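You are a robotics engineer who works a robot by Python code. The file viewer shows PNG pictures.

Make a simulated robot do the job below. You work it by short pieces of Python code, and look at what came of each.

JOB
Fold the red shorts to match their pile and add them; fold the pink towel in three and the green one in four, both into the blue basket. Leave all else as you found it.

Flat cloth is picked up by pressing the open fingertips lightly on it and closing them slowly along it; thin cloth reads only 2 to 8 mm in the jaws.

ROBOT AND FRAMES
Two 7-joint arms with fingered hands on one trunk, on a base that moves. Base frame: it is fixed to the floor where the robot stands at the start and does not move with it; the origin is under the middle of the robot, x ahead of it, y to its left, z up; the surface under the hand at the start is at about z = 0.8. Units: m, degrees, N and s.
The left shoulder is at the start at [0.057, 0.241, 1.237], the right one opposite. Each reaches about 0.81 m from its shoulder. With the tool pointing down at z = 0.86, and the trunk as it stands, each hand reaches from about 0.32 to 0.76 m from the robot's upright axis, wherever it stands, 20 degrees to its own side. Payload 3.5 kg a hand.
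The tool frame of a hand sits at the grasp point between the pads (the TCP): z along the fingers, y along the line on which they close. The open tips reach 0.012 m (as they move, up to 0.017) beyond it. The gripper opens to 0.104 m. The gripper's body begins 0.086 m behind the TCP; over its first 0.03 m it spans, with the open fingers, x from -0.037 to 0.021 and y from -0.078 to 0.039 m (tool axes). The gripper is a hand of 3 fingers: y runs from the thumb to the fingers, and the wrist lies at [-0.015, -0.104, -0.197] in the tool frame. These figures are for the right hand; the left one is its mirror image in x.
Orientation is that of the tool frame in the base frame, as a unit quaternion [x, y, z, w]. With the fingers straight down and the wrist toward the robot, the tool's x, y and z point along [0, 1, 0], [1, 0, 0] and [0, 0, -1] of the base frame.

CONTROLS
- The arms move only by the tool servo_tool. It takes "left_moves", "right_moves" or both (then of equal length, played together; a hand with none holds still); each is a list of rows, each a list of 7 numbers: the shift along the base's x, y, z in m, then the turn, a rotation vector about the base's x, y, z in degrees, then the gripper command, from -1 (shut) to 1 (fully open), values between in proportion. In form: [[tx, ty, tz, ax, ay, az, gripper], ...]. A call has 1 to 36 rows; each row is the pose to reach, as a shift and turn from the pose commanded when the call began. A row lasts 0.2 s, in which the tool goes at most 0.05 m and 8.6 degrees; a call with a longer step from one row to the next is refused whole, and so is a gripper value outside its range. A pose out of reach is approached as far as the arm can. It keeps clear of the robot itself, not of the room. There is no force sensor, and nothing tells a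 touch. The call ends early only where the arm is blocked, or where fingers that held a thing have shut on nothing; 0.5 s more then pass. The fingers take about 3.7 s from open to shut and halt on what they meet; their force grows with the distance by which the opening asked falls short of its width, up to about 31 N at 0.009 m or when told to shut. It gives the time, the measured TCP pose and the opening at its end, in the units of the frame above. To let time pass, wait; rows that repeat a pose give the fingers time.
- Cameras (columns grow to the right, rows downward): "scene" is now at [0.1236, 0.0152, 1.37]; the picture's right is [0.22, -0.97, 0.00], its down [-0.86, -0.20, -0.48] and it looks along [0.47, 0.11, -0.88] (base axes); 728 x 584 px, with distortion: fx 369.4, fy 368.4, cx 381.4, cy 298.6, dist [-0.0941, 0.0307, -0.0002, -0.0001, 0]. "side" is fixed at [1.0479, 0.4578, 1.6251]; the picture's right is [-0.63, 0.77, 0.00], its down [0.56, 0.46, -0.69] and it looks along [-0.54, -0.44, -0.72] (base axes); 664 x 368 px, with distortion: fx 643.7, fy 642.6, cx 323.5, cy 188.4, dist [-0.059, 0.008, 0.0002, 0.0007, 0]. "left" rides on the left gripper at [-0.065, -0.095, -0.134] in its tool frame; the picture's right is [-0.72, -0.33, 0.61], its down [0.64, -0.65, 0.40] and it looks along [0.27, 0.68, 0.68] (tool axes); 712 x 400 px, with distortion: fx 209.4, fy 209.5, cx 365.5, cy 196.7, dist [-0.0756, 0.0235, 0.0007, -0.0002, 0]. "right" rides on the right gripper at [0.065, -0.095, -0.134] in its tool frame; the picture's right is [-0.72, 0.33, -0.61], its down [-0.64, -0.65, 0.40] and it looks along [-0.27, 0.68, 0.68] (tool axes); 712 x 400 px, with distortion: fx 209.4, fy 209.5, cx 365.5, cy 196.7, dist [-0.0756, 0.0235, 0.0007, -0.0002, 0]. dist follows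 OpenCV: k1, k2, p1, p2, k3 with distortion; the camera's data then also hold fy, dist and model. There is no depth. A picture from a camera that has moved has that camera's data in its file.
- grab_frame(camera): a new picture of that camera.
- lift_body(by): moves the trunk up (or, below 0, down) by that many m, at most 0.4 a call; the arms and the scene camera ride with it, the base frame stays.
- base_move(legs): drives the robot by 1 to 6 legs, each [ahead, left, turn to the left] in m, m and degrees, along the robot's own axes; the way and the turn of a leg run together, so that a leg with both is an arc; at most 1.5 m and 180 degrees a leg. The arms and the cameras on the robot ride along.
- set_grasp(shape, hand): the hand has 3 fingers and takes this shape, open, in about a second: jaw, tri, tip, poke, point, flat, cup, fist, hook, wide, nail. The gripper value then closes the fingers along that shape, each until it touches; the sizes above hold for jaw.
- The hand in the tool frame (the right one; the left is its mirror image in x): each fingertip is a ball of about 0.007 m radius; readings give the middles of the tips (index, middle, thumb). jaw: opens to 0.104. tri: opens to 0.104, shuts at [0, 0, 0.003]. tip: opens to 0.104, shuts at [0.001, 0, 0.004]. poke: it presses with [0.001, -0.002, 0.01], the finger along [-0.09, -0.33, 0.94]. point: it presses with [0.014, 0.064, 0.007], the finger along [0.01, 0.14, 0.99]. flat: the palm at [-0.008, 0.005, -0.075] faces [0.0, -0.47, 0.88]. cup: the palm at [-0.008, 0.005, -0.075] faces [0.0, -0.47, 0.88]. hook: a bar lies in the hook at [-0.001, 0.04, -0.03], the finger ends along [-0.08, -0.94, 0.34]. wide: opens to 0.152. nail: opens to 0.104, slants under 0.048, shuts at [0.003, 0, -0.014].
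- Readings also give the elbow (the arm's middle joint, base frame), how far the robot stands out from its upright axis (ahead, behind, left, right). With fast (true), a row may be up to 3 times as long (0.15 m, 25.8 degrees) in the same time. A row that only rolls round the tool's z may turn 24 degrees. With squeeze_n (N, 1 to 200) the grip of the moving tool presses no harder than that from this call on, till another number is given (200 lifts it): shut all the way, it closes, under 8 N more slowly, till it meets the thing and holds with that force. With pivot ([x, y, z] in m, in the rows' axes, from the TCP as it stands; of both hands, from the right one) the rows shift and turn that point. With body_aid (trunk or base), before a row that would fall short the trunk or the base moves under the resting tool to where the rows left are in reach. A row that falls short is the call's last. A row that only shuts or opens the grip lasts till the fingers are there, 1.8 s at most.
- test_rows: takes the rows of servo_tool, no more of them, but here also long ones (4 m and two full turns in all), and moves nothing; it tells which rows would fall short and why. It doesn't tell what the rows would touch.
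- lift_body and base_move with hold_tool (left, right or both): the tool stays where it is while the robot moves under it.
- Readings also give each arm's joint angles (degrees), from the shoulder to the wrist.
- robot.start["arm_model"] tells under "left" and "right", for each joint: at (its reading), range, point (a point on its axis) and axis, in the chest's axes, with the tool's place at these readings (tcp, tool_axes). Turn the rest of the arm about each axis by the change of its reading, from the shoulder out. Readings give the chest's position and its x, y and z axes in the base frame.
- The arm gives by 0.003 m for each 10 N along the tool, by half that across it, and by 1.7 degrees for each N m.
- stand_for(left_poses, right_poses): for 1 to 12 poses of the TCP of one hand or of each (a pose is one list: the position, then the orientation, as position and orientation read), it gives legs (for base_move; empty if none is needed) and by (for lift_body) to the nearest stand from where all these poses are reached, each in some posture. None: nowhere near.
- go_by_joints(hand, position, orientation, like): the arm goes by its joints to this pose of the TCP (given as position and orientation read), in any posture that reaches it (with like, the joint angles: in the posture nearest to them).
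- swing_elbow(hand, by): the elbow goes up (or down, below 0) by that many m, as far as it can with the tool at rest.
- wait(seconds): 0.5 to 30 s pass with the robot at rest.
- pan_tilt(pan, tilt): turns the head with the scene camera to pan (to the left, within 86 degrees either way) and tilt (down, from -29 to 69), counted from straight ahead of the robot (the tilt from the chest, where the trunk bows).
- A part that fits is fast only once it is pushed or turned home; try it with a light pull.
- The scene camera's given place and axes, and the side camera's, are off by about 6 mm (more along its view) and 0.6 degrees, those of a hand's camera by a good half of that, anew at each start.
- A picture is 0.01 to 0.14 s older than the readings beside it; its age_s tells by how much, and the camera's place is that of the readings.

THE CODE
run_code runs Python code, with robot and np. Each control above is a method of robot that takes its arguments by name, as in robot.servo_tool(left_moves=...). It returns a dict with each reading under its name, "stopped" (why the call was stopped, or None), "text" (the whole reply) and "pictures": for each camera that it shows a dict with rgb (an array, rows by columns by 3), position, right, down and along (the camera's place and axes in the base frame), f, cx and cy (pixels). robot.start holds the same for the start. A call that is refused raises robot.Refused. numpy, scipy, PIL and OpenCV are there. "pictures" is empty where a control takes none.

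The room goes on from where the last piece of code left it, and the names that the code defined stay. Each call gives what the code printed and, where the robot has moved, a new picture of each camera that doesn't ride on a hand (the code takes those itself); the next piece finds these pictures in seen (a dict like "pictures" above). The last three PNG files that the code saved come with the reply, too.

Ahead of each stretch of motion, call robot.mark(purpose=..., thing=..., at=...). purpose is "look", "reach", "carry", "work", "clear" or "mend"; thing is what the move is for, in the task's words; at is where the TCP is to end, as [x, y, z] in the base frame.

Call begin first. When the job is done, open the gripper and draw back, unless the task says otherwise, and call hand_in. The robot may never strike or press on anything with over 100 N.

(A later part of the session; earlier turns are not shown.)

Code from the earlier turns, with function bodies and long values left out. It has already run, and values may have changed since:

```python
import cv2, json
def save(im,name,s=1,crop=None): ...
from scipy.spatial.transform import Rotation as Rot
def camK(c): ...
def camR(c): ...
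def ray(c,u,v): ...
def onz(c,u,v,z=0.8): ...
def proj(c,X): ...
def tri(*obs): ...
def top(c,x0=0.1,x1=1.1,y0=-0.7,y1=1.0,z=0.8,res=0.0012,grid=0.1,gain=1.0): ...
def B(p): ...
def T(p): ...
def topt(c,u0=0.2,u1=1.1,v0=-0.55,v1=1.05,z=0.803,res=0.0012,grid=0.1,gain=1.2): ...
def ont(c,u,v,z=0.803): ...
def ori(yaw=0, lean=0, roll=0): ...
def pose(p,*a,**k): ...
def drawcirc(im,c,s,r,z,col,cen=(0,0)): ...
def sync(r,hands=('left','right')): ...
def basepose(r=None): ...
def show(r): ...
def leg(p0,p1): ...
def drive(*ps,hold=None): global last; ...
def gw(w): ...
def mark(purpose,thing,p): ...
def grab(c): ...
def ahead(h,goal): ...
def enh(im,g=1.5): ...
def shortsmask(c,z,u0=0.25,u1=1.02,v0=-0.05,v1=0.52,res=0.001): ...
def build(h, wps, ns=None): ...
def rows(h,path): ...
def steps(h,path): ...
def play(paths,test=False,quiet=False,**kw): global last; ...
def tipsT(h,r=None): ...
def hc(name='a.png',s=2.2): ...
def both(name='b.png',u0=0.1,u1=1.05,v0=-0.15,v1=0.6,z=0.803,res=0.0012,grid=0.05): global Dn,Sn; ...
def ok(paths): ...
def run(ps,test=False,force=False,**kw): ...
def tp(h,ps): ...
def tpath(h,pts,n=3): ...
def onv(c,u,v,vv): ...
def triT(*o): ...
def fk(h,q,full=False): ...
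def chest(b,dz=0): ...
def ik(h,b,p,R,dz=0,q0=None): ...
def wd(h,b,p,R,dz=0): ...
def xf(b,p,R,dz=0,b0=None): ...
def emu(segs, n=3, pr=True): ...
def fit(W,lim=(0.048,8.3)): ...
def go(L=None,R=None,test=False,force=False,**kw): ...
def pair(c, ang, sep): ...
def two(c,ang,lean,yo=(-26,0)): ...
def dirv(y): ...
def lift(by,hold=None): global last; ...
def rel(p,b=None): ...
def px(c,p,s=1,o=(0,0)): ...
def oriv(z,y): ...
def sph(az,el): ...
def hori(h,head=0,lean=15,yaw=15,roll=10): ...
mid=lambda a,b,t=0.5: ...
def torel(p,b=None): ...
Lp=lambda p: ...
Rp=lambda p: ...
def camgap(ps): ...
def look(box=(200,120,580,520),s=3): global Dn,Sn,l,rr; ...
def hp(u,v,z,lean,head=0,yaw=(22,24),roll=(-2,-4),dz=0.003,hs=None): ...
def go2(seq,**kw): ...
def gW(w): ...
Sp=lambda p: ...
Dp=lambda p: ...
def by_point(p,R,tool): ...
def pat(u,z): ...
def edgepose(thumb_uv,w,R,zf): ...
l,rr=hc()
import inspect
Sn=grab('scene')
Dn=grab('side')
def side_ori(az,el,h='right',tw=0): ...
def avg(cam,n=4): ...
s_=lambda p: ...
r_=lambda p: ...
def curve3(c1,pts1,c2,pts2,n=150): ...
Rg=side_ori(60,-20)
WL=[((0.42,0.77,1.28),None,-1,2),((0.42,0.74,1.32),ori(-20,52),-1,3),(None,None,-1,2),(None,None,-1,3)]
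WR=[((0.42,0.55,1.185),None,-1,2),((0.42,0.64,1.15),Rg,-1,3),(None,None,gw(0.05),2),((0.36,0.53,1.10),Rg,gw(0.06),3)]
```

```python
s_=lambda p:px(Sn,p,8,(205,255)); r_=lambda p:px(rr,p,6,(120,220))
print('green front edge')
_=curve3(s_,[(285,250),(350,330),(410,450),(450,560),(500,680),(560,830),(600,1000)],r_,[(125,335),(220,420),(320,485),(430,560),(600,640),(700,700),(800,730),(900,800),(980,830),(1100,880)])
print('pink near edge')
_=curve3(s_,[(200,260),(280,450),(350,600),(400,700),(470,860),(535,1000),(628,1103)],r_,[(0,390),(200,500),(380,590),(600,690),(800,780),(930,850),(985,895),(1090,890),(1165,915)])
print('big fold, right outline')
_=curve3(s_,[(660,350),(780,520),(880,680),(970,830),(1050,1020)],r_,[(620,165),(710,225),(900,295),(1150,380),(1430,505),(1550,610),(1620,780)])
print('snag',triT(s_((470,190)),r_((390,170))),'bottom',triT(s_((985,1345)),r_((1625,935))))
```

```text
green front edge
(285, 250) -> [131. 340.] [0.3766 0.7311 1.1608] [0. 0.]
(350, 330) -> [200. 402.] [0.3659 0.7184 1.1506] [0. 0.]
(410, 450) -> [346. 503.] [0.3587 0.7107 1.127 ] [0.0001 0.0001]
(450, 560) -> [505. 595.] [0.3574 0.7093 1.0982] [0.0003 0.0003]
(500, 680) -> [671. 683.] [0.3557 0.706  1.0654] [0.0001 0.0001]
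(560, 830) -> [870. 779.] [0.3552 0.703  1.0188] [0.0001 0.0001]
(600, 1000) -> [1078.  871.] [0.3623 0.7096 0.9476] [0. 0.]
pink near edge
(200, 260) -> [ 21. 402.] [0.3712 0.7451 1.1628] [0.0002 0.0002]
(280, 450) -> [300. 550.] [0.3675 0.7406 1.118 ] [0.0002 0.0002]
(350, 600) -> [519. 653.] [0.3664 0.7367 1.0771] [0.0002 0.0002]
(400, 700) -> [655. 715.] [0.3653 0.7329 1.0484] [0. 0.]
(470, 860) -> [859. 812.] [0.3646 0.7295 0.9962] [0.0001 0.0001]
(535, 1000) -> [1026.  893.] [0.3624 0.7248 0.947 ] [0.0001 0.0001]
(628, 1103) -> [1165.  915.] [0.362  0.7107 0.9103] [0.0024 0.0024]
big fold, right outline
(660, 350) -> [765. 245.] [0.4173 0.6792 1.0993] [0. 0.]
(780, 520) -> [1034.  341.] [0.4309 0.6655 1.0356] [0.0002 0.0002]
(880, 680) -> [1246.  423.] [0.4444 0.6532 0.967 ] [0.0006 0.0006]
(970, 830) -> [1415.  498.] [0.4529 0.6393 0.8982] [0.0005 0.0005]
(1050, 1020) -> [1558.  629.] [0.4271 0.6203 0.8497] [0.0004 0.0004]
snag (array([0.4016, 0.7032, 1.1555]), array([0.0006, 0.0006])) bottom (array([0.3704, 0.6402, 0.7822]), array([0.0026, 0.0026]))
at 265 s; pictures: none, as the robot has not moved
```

```python
WL=[((0.45,0.68,1.35),ori(14,52),-1,8)]
WR=[((0.365,0.545,1.10),side_ori(52,-20),gw(0.03),8)]
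print(go(WL,WR,test=True))
mark('mend','green towel',(0.43,0.63,1.08))
go(WL,WR)
look((100,120,480,520))
save(enh(rr['rgb'],1.5),'a.png',2.2)
```

```text
{'left': (np.float64(0.0092), np.float64(4.25)), 'right': (np.float64(0.002), np.float64(1.0))} every row is in reach
True
t 270.7 stopped None base [-0.154  0.524 -0.1  ] chest [-0.137  0.523  1.348]
  left [0.4486 0.6799 1.3506] w 0.0007 q [57.1, 13.7, -37.2, 112.0, -21.3, -86.5, 42.3] elb [0.14 0.82 1.2 ]
  right [0.3646 0.5454 1.1007] w 0.0302 q [34.7, 18.9, -63.4, 108.7, -25.0, -63.2, 141.7] elb [0.05 0.21 1.11]
at 273 s; pictures: scene, side, c.png, b.png, a.png
```

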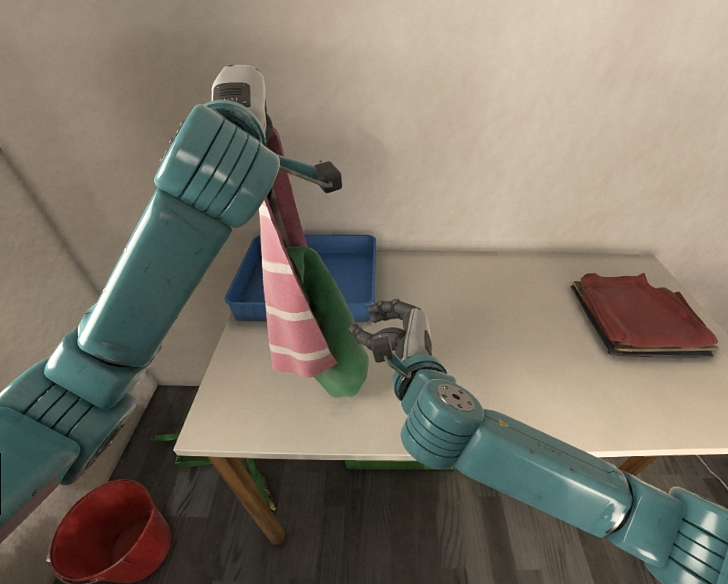

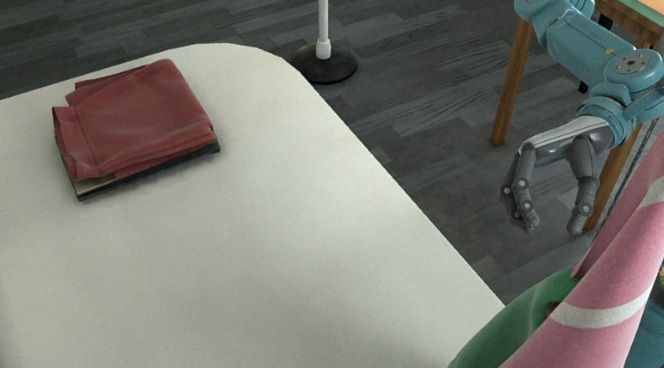

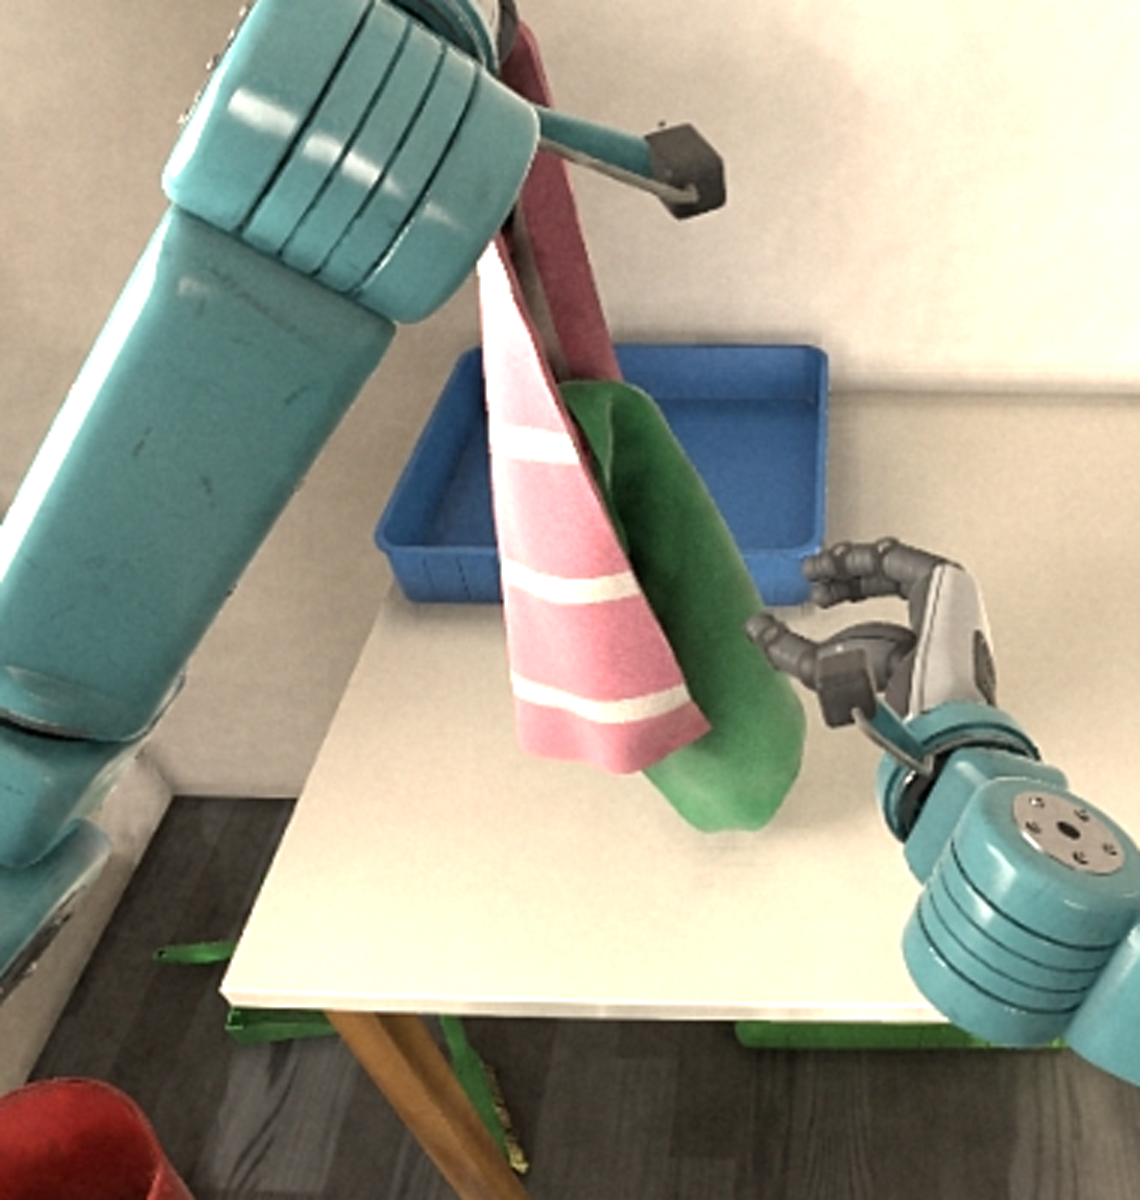

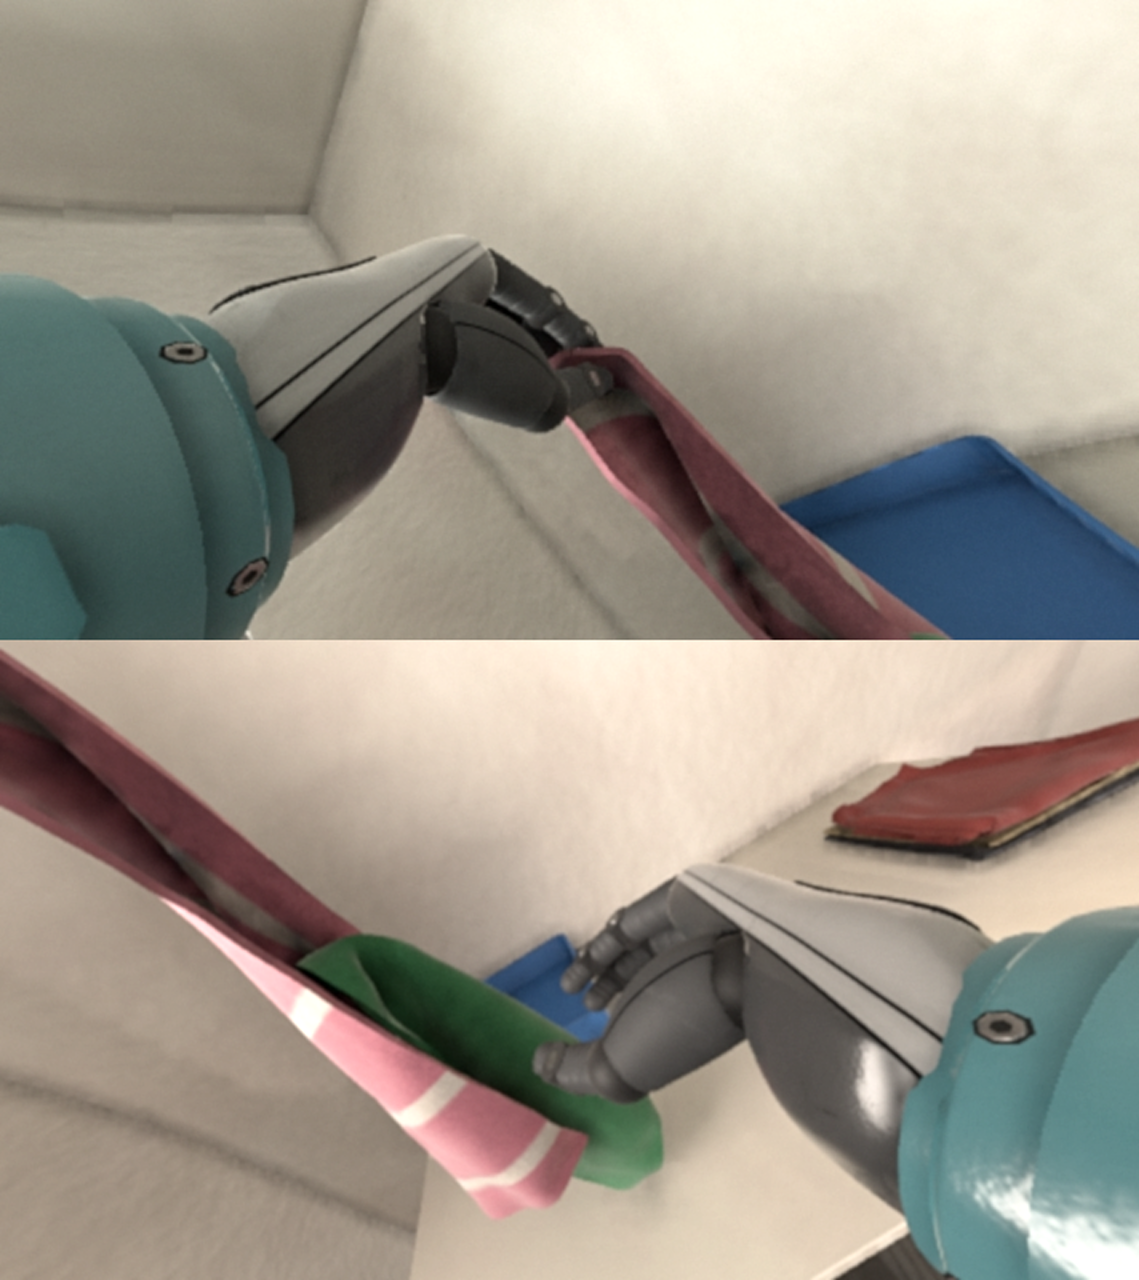

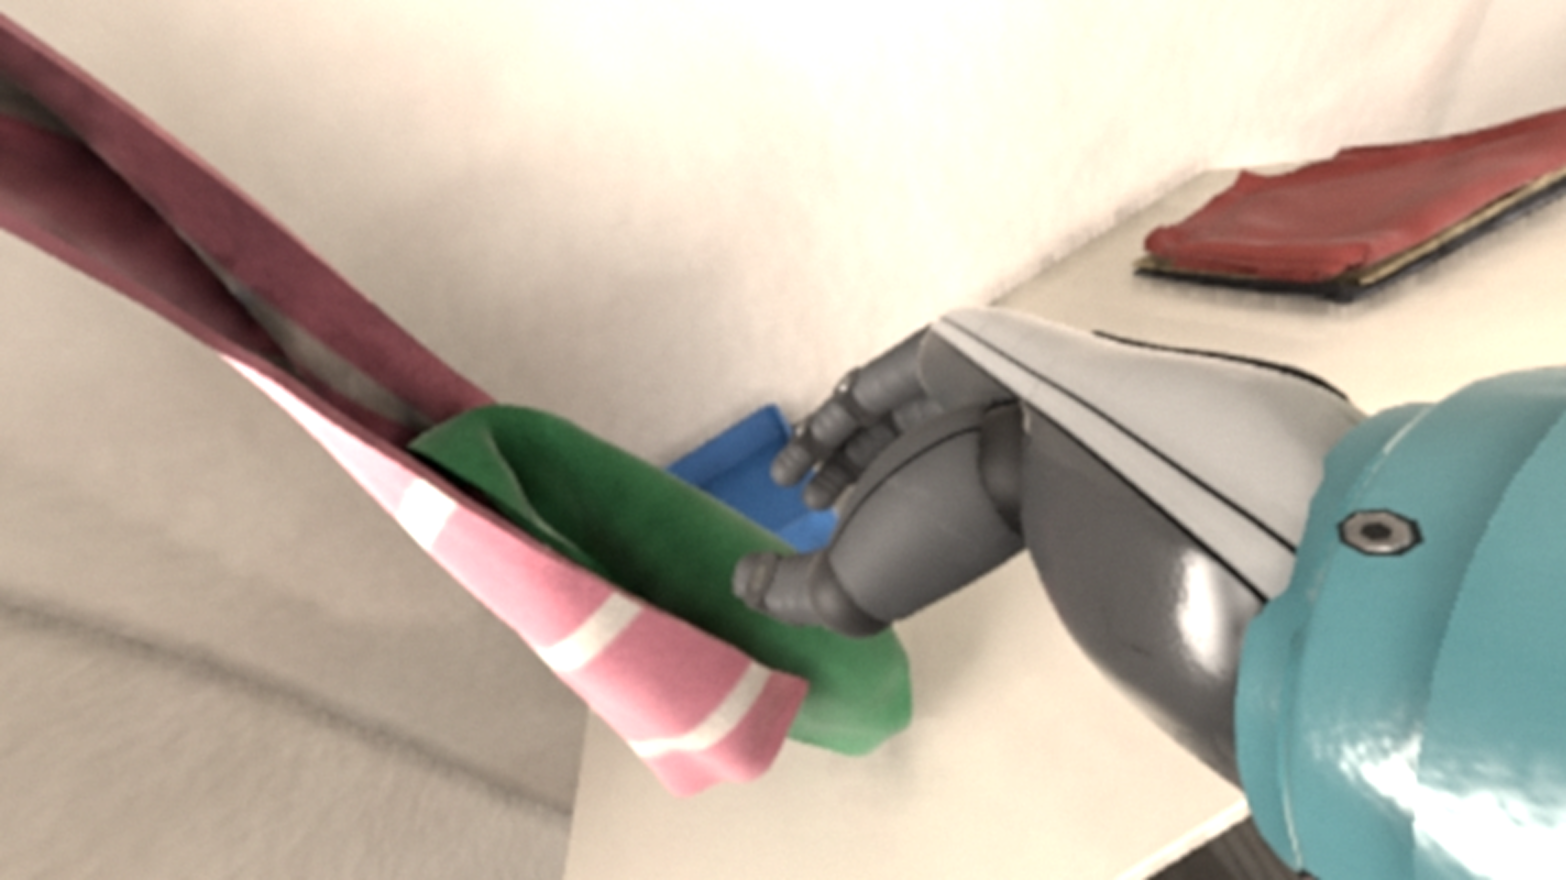

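```python
G0=np.array([[0.3766,0.7311,1.1608],[0.3659,0.7184,1.1506],[0.3587,0.7107,1.127],[0.3574,0.7093,1.0982],[0.3557,0.706,1.0654],[0.3552,0.703,1.0188],[0.3623,0.7096,0.9476]])
P0=np.array([[0.3712,0.7451,1.1628],[0.3675,0.7406,1.118],[0.3664,0.7367,1.0771],[0.3653,0.7329,1.0484],[0.3646,0.7295,0.9962],[0.3624,0.7248,0.947],[0.362,0.7107,0.9103]])
tf=lambda X:Rot.from_euler('z',34,degrees=True).apply(X-[0.4198,0.7411,1.3204])+[0.4486,0.6799,1.3506]
def overlay(c,sets,crop,s,g=1.7):
    x0,y0,x1,y1=crop
    im=cv2.resize(enh(c['rgb'],g)[y0:y1,x0:x1],None,fx=s,fy=s,interpolation=cv2.INTER_CUBIC)
    for X,col in sets:
        for x in X:
            q=np.ravel(proj(c,B(x))); cv2.circle(im,(int((q[0]-x0+.5)*s),int((q[1]-y0+.5)*s)),4,col,-1)
    return im
print(tf(G0).round(3),tf(P0).round(3))
save(overlay(Sn,[(tf(G0),(255,255,0)),(tf(P0),(0,0,255))],(240,200,400,410),6),'a.png')
save(overlay(rr,[(tf(G0),(255,255,0)),(tf(P0),(0,0,255))],(130,150,430,380),5),'b.png')
```

```text
[[0.418 0.647 1.191]
 [0.417 0.631 1.181]
 [0.415 0.621 1.157]
 [0.415 0.619 1.128]
 [0.415 0.615 1.096]
 [0.416 0.612 1.049]
 [0.419 0.622 0.978]] [[0.406 0.656 1.193]
 [0.406 0.65  1.148]
 [0.407 0.646 1.107]
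 [0.408 0.643 1.079]
 [0.409 0.639 1.026]
 [0.41  0.634 0.977]
 [0.418 0.622 0.94 ]]
at 273 s; pictures: a.png, b.png
```

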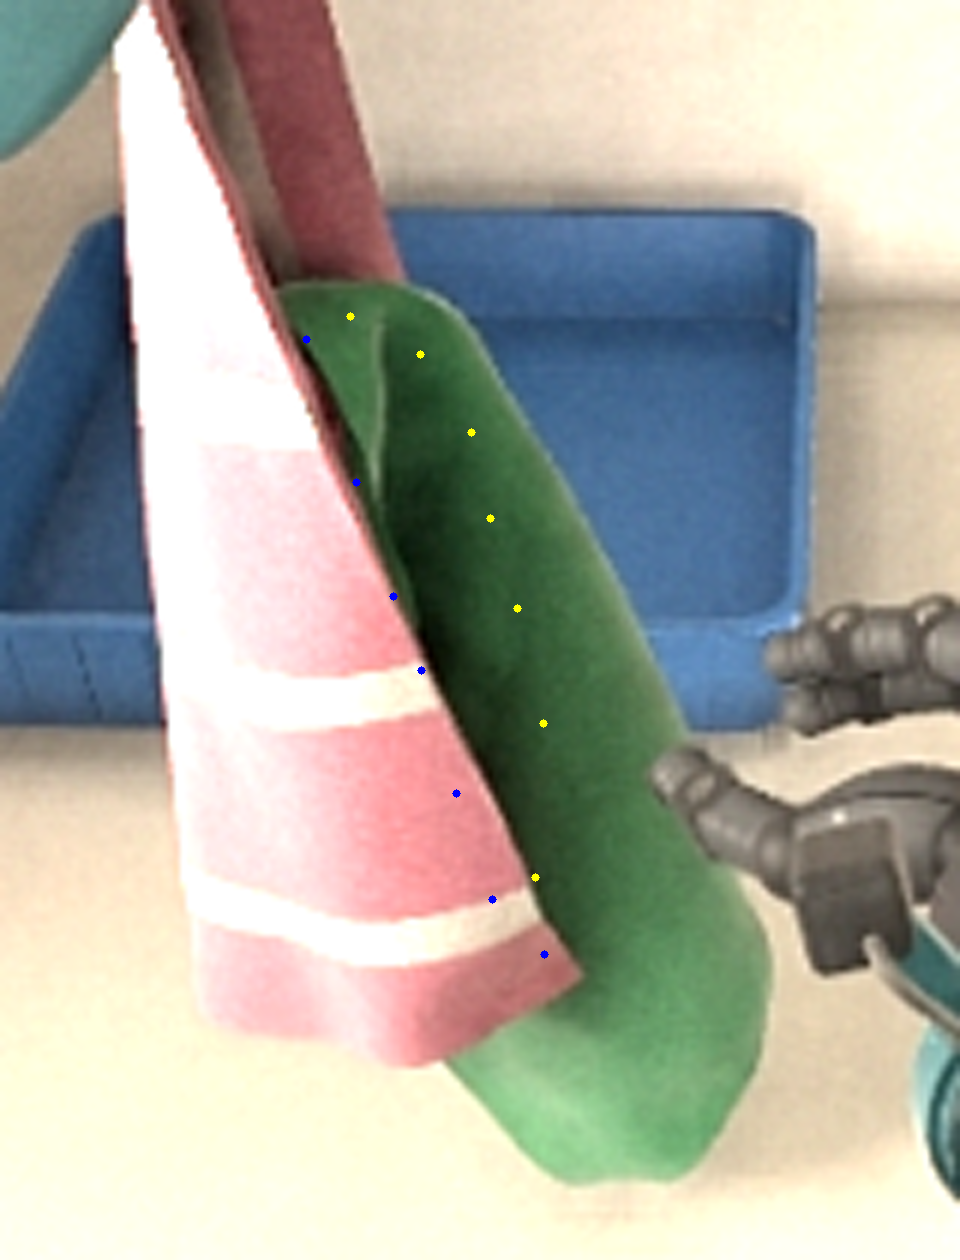

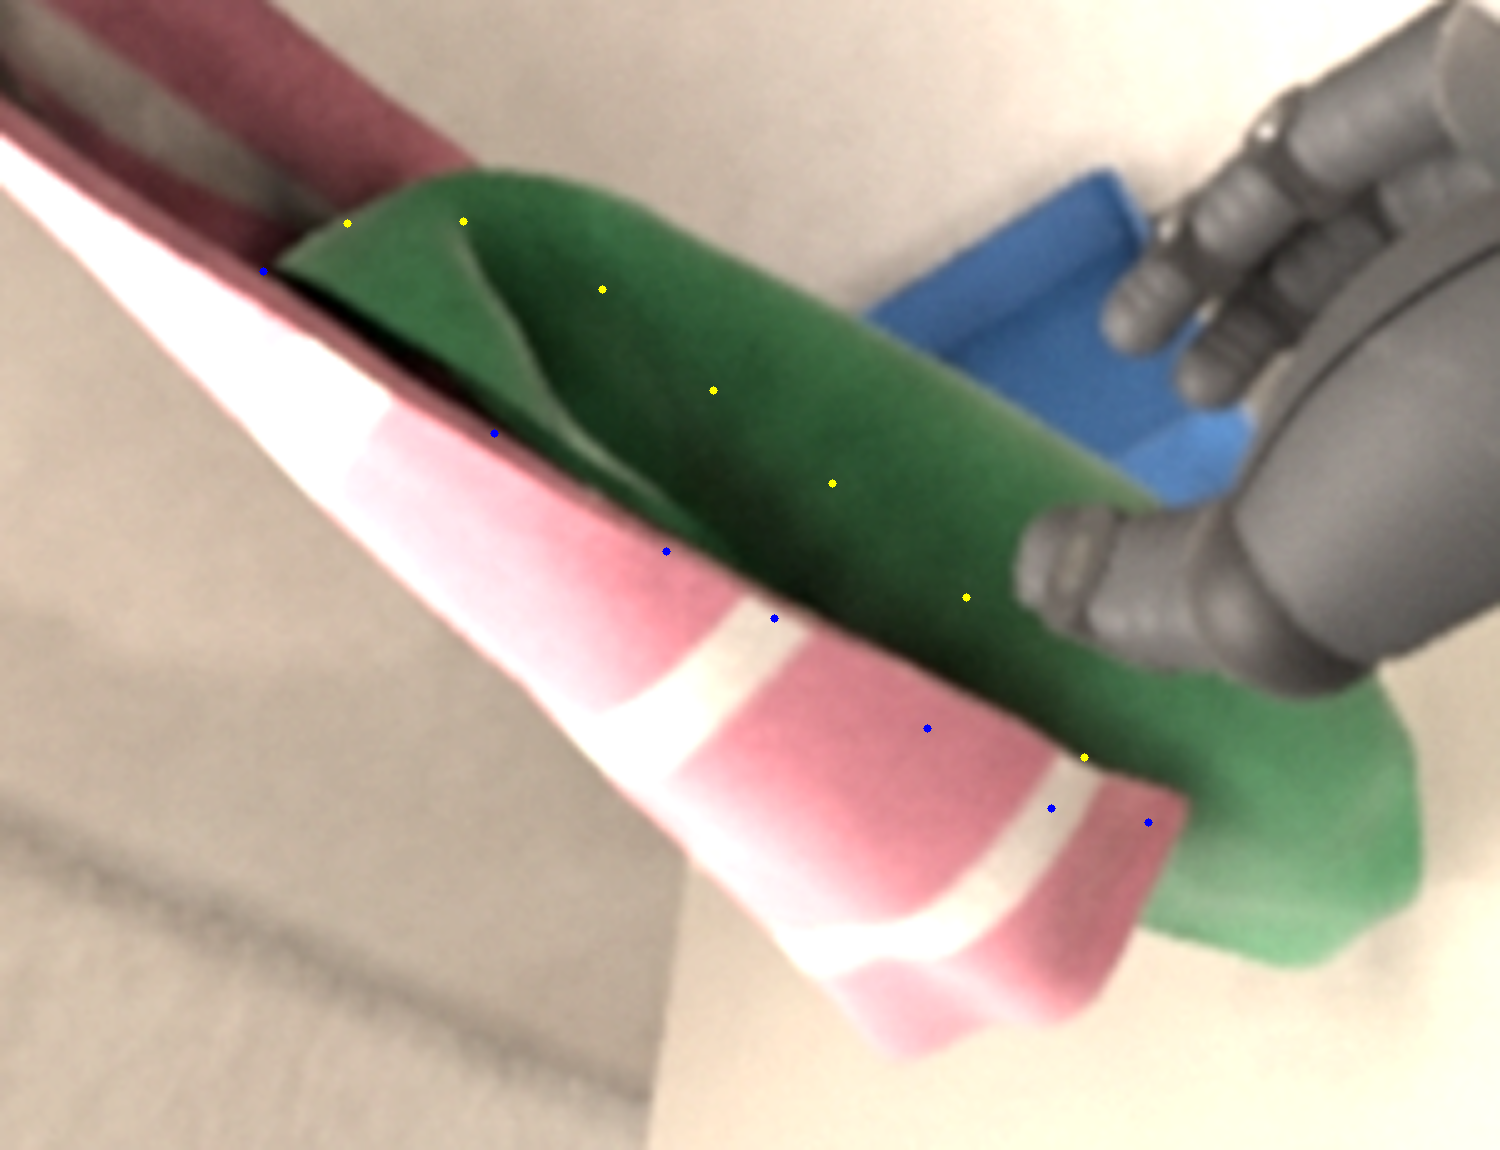

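```python
s_=lambda p:px(Sn,p,6,(240,200)); r_=lambda p:px(rr,p,5,(130,150))
print('flap ridge')
_=curve3(s_,[(380,330),(380,420),(378,490),(400,570)],r_,[(460,230),(510,310),(560,410),(640,480),(710,540)])
print('pink near edge')
_=curve3(s_,[(270,290),(320,420),(380,560),(440,680),(540,900),(582,975)],r_,[(150,210),(270,280),(400,380),(600,500),(800,610),(1080,755),(1188,800)])
print('big fold')
_=curve3(s_,[(470,330),(550,460),(620,600),(680,730),(740,870),(772,970)],r_,[(560,175),(640,210),(860,320),(1000,400),(1150,495),(1380,680),(1420,800)])
print(triT(s_((400,280)),r_((478,165))))
```

```text
flap ridge
(380, 330) -> [469. 245.] [0.4376 0.6456 1.1733] [0. 0.]
(380, 420) -> [530. 350.] [0.4275 0.6469 1.1515] [0.0001 0.0001]
(378, 490) -> [591. 437.] [0.4246 0.6501 1.1299] [0. 0.]
(400, 570) -> [684. 517.] [0.4206 0.647  1.1045] [0. 0.]
pink near edge
(270, 290) -> [203. 241.] [0.4147 0.6652 1.2016] [0.0001 0.0001]
(320, 420) -> [397. 377.] [0.4093 0.6574 1.1656] [0.0001 0.0001]
(380, 560) -> [628. 516.] [0.4118 0.6494 1.1162] [0.0001 0.0001]
(440, 680) -> [808. 614.] [0.4099 0.6382 1.0731] [0.0003 0.0003]
(540, 900) -> [1114.  769.] [0.429  0.6235 0.9542] [0.0001 0.0001]
(582, 975) -> [1188.  800.] [0.4259 0.6129 0.9238] [0.0029 0.0029]
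big fold
(470, 330) -> [828. 304.] [0.6082 0.6578 1.0526] [0. 0.]
(550, 460) -> [941. 366.] [0.5756 0.629  1.0195] [0.0001 0.0001]
(620, 600) -> [1088.  455.] [0.6067 0.6134 0.9244] [0.0001 0.0001]
(680, 730) -> [1193.  530.] [0.5852 0.5914 0.8733] [0.0003 0.0003]
(740, 870) -> [1295.  612.] [0.4999 0.5636 0.8884] [0.0008 0.0008]
(772, 970) -> [1378.  679.] [0.5115 0.5537 0.8132] [0.0004 0.0004]
(array([0.4476, 0.6393, 1.1832]), array([0.0016, 0.0016]))
at 273 s; pictures: none, as the robot has not moved
```

```python
Rg=side_ori(85,-20)
WR=[((0.455,0.52,1.07),Rg,gw(0.08),5)]
print(go(R=WR+[((0.465,0.635,1.03),Rg,None,3)],test=True))
mark('mend','green towel',(0.465,0.635,1.03))
go(R=WR)
look((100,120,480,520))
save(enh(rr['rgb'],1.5),'a.png',2.2)
```

```text
{'right': (np.float64(0.0441), np.float64(6.6))} every row is in reach
True
t 278.6 stopped None base [-0.154  0.524 -0.1  ] chest [-0.137  0.523  1.348]
  left [0.4493 0.6799 1.3506] w 0.0007 q [57.2, 13.7, -37.1, 111.9, -21.1, -86.2, 42.2] elb [0.14 0.82 1.19]
  right [0.455  0.5196 1.0713] w 0.0783 q [63.2, 27.2, -84.7, 70.4, 10.0, 1.4, 135.4] elb [0.13 0.17 1.21]
at 281 s; pictures: scene, side, c.png, b.png, a.png
```

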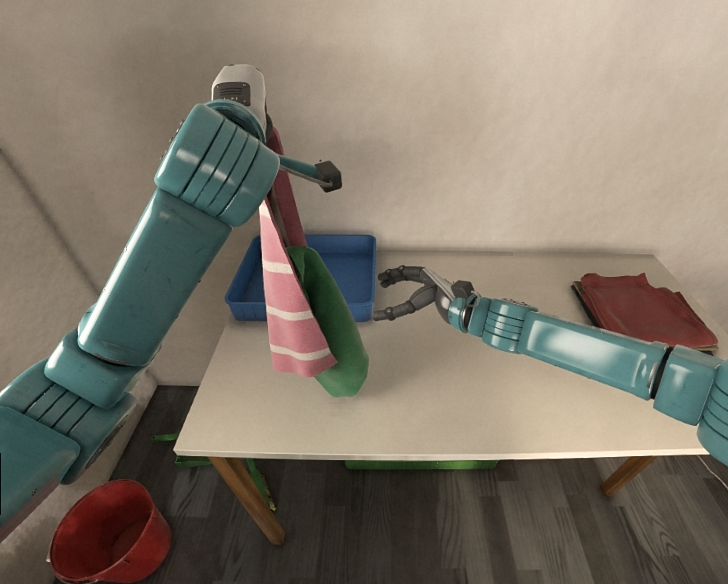

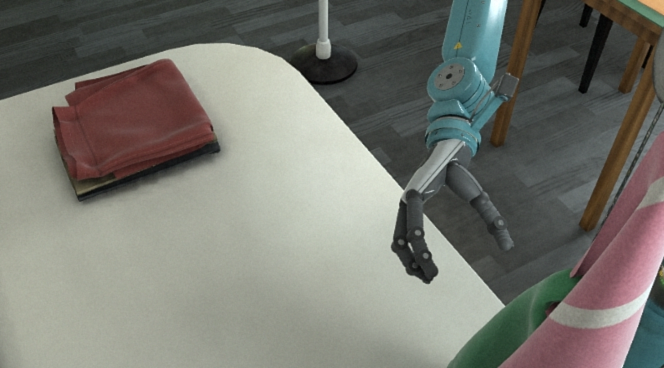

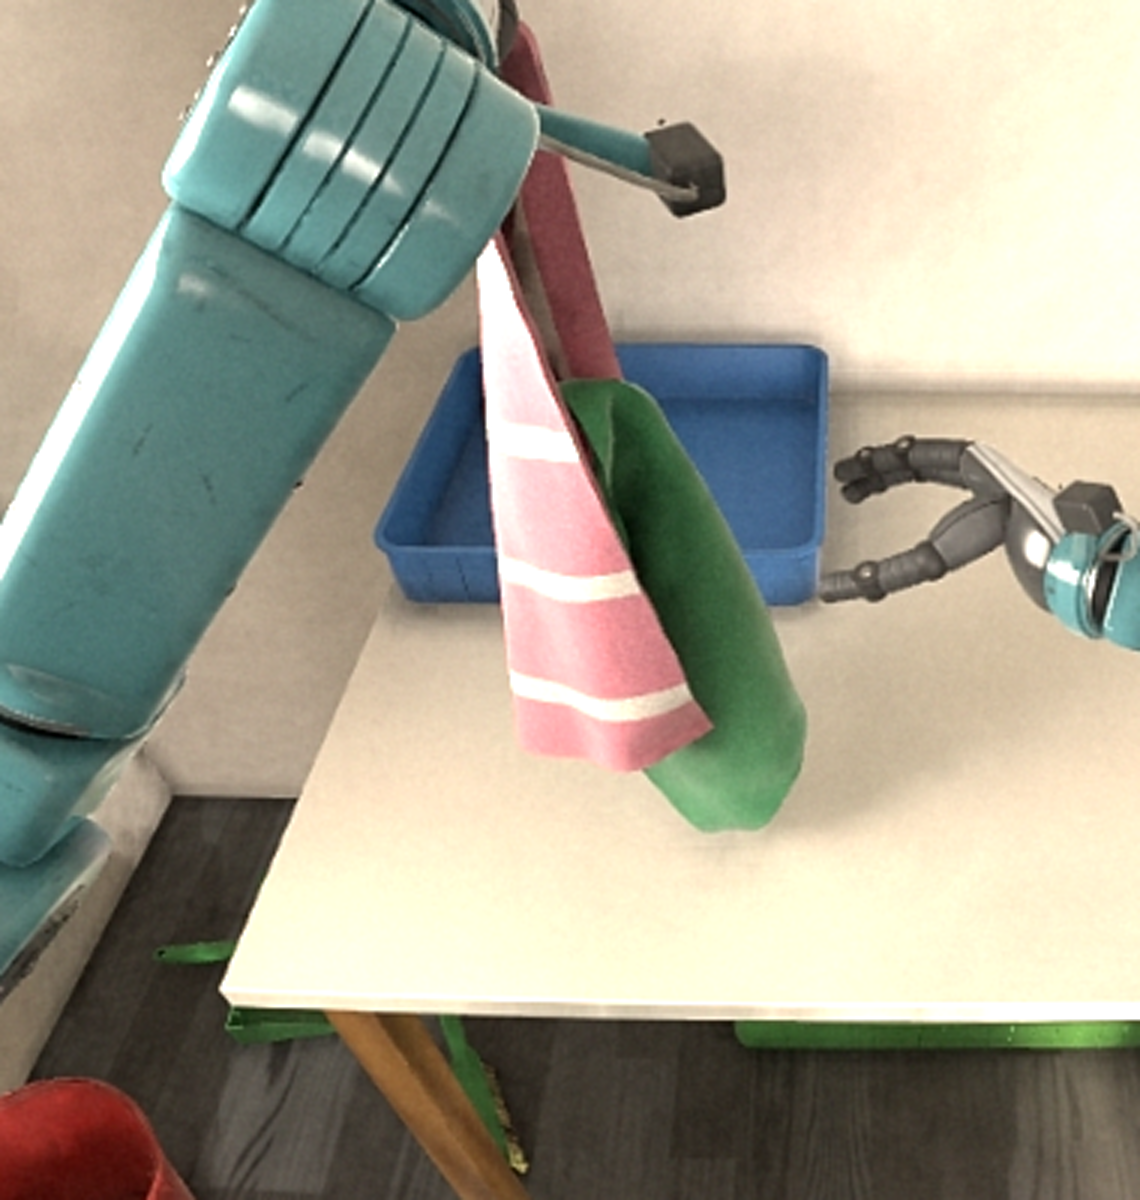

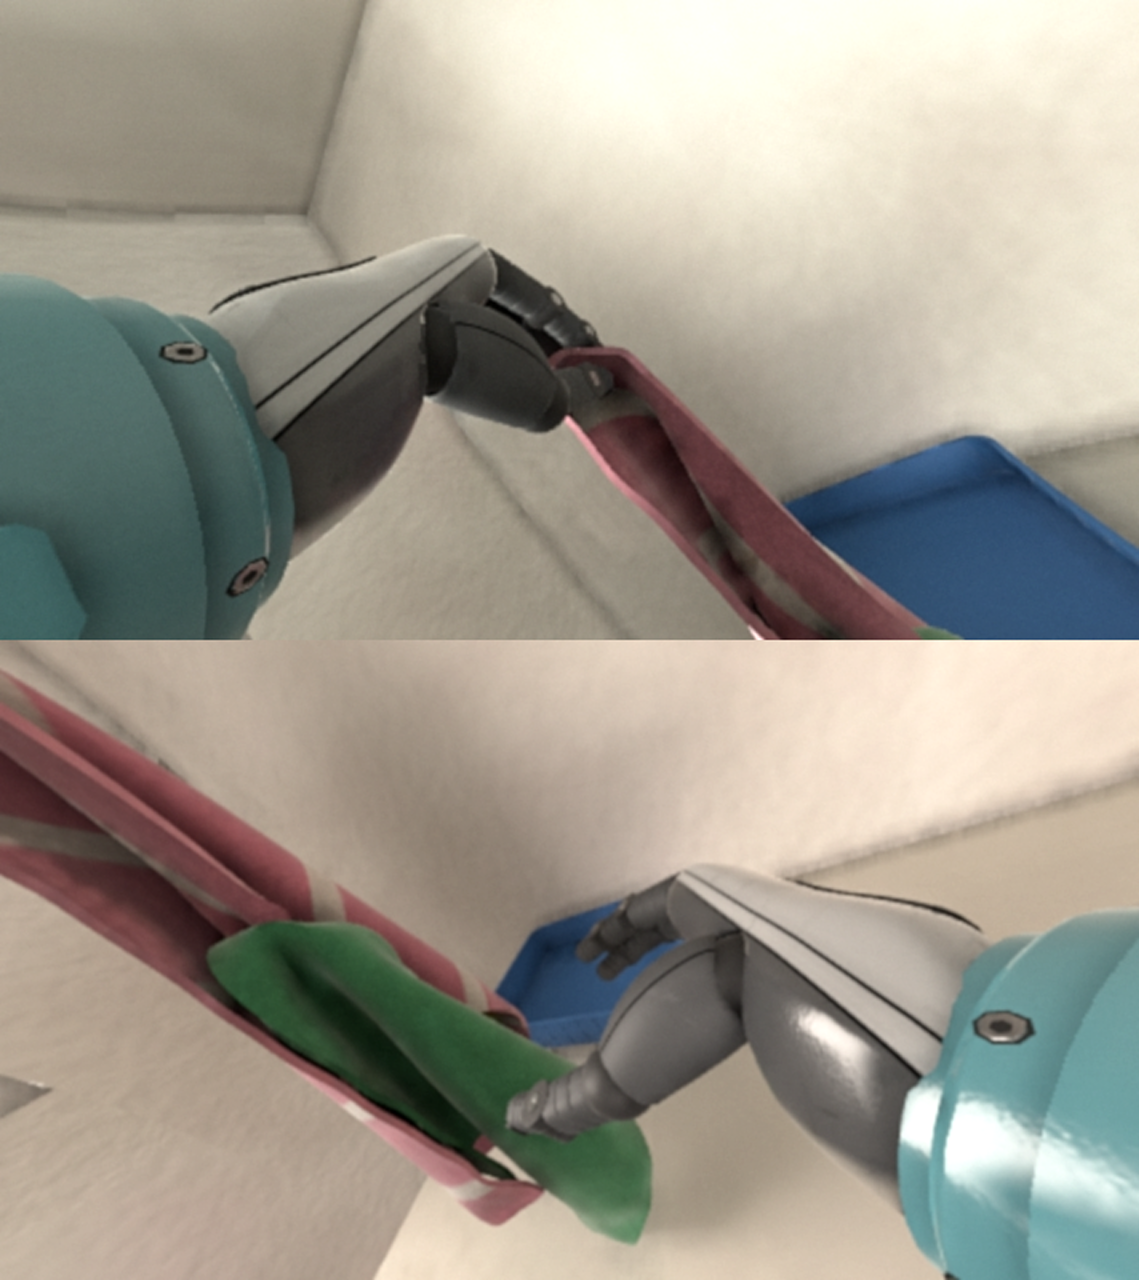

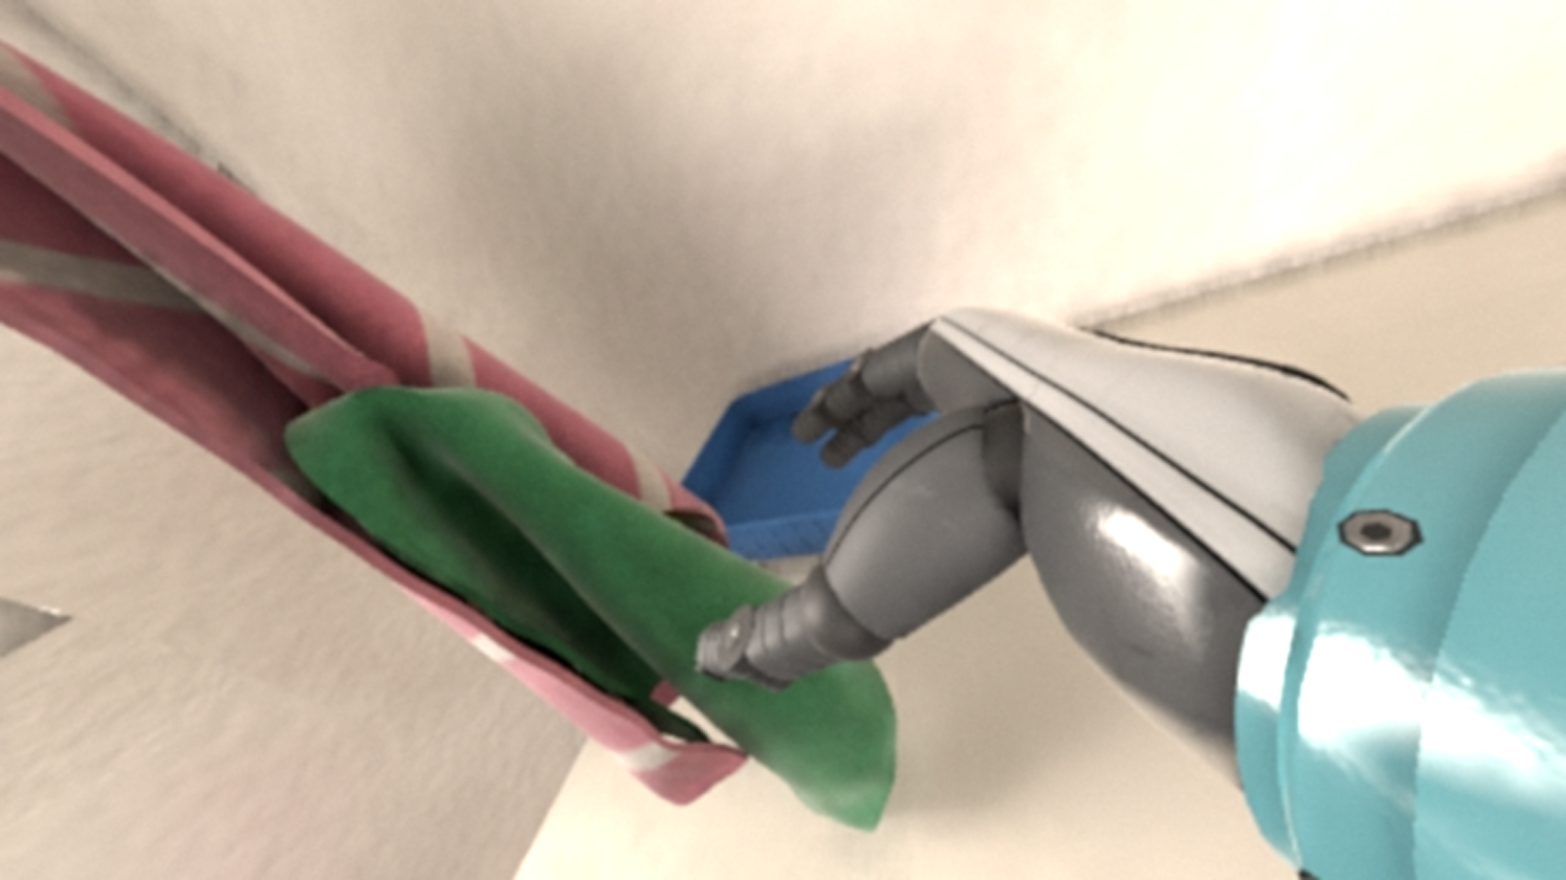

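```python
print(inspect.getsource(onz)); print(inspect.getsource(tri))
def rayT(c,x,y):
    o=np.array(c['position']); p=onz(c,x,y,o[2]-0.1); 
    return T(o),T(p)-T(o)
def onv(obs,v):
    c,x,y=obs
    d=ray(c,x,y) if 'ray' in globals() else None
    o=T(np.array(c['position'])); d=T(d)
    return o+d*(v-o[1])/d[1]
r_=lambda p:px(rr,p,2.2)
for nm,pts,v in [('front outline of fold',[(440,475),(520,540),(600,620),(680,695),(750,765)],0.615),('back outline',[(560,455),(660,510),(790,590),(880,665)],0.635),('pink near edge',[(290,490),(400,575),(490,635),(630,720)],0.64),('valley',[(420,470),(500,560),(600,650)],0.67)]:
    print(nm,[onv(r_(p),v).round(3) for p in pts])
```

```text
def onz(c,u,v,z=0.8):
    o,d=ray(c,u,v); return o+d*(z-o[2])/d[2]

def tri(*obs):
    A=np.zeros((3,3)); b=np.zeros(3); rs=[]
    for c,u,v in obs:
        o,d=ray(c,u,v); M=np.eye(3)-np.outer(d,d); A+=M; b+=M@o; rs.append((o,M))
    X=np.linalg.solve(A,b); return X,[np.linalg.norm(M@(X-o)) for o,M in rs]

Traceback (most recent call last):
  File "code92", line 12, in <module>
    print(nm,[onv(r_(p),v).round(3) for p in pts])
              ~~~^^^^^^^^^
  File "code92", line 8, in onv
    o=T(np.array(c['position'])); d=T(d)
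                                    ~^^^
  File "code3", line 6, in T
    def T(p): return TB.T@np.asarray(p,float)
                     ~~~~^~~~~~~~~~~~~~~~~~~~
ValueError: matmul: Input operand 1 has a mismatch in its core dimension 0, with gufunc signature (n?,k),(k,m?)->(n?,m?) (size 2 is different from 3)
at 281 s; pictures: none, as the robot has not moved
```

```python
def onv(obs,v):
    o,d=ray(*obs); o=T(o); d=T(d); return o+d*(v-o[1])/d[1]
def onu(obs,u):
    o,d=ray(*obs); o=T(o); d=T(d); return o+d*(u-o[0])/d[0]
for nm,pts,v in [('front outline of fold',[(440,475),(520,540),(600,620),(680,695),(750,765)],0.615),('back outline',[(560,455),(660,510),(790,590),(880,665)],0.635),('pink near edge',[(290,490),(400,575),(490,635),(630,720)],0.64),('valley',[(420,470),(500,560),(600,650)],0.67)]:
    print(nm,[onv(r_(p),v).round(3) for p in pts])
s_=lambda p:px(Sn,p,3,(100,120))
print('scene outline',[onu(s_(p),0.48).round(3) for p in [(660,410),(700,490),(745,580),(790,680)]])
```

```text
front outline of fold [array([0.424, 0.615, 1.151]), array([0.425, 0.615, 1.113]), array([0.42 , 0.615, 1.063]), array([0.416, 0.615, 1.001]), array([0.408, 0.615, 0.931])]
back outline [array([0.475, 0.635, 1.119]), array([0.495, 0.635, 1.055]), array([0.531, 0.635, 0.919]), array([0.556, 0.635, 0.744])]
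pink near edge [array([0.4  , 0.64 , 1.174]), array([0.398, 0.64 , 1.131]), array([0.398, 0.64 , 1.089]), array([0.401, 0.64 , 1.003])]
valley [array([0.441, 0.67 , 1.15 ]), array([0.433, 0.67 , 1.096]), array([0.428, 0.67 , 1.02 ])]
scene outline [array([0.48 , 0.628, 1.139]), array([0.48 , 0.611, 1.08 ]), array([0.48 , 0.588, 1.004]), array([0.48 , 0.562, 0.904])]
at 281 s; pictures: none, as the robot has not moved
```

```python
Rg=side_ori(85,-20)
W=[((0.457,0.60,1.068),Rg,gw(0.078),3),((0.457,0.634,1.058),Rg,gw(0.062),2),(None,None,gw(0.02),3),(None,None,-1,2),(None,None,-1,1)]
mark('mend','green towel',(0.457,0.634,1.058))
go(R=W)
look((100,120,480,520))
save(enh(rr['rgb'],1.5),'a.png',2.2)
```

```text
t 287.0 stopped None base [-0.154  0.524 -0.1  ] chest [-0.137  0.523  1.348]
  left [0.4495 0.68   1.3505] w 0.0007 q [57.2, 13.7, -37.1, 111.9, -21.1, -86.2, 42.2] elb [0.14 0.82 1.19]
  right [0.4571 0.6342 1.0587] w 0.0069 q [60.4, 8.0, -80.4, 56.2, 8.7, -3.3, 130.5] elb [0.14 0.27 1.19]
at 290 s; pictures: scene, side, c.png, b.png, a.png
```

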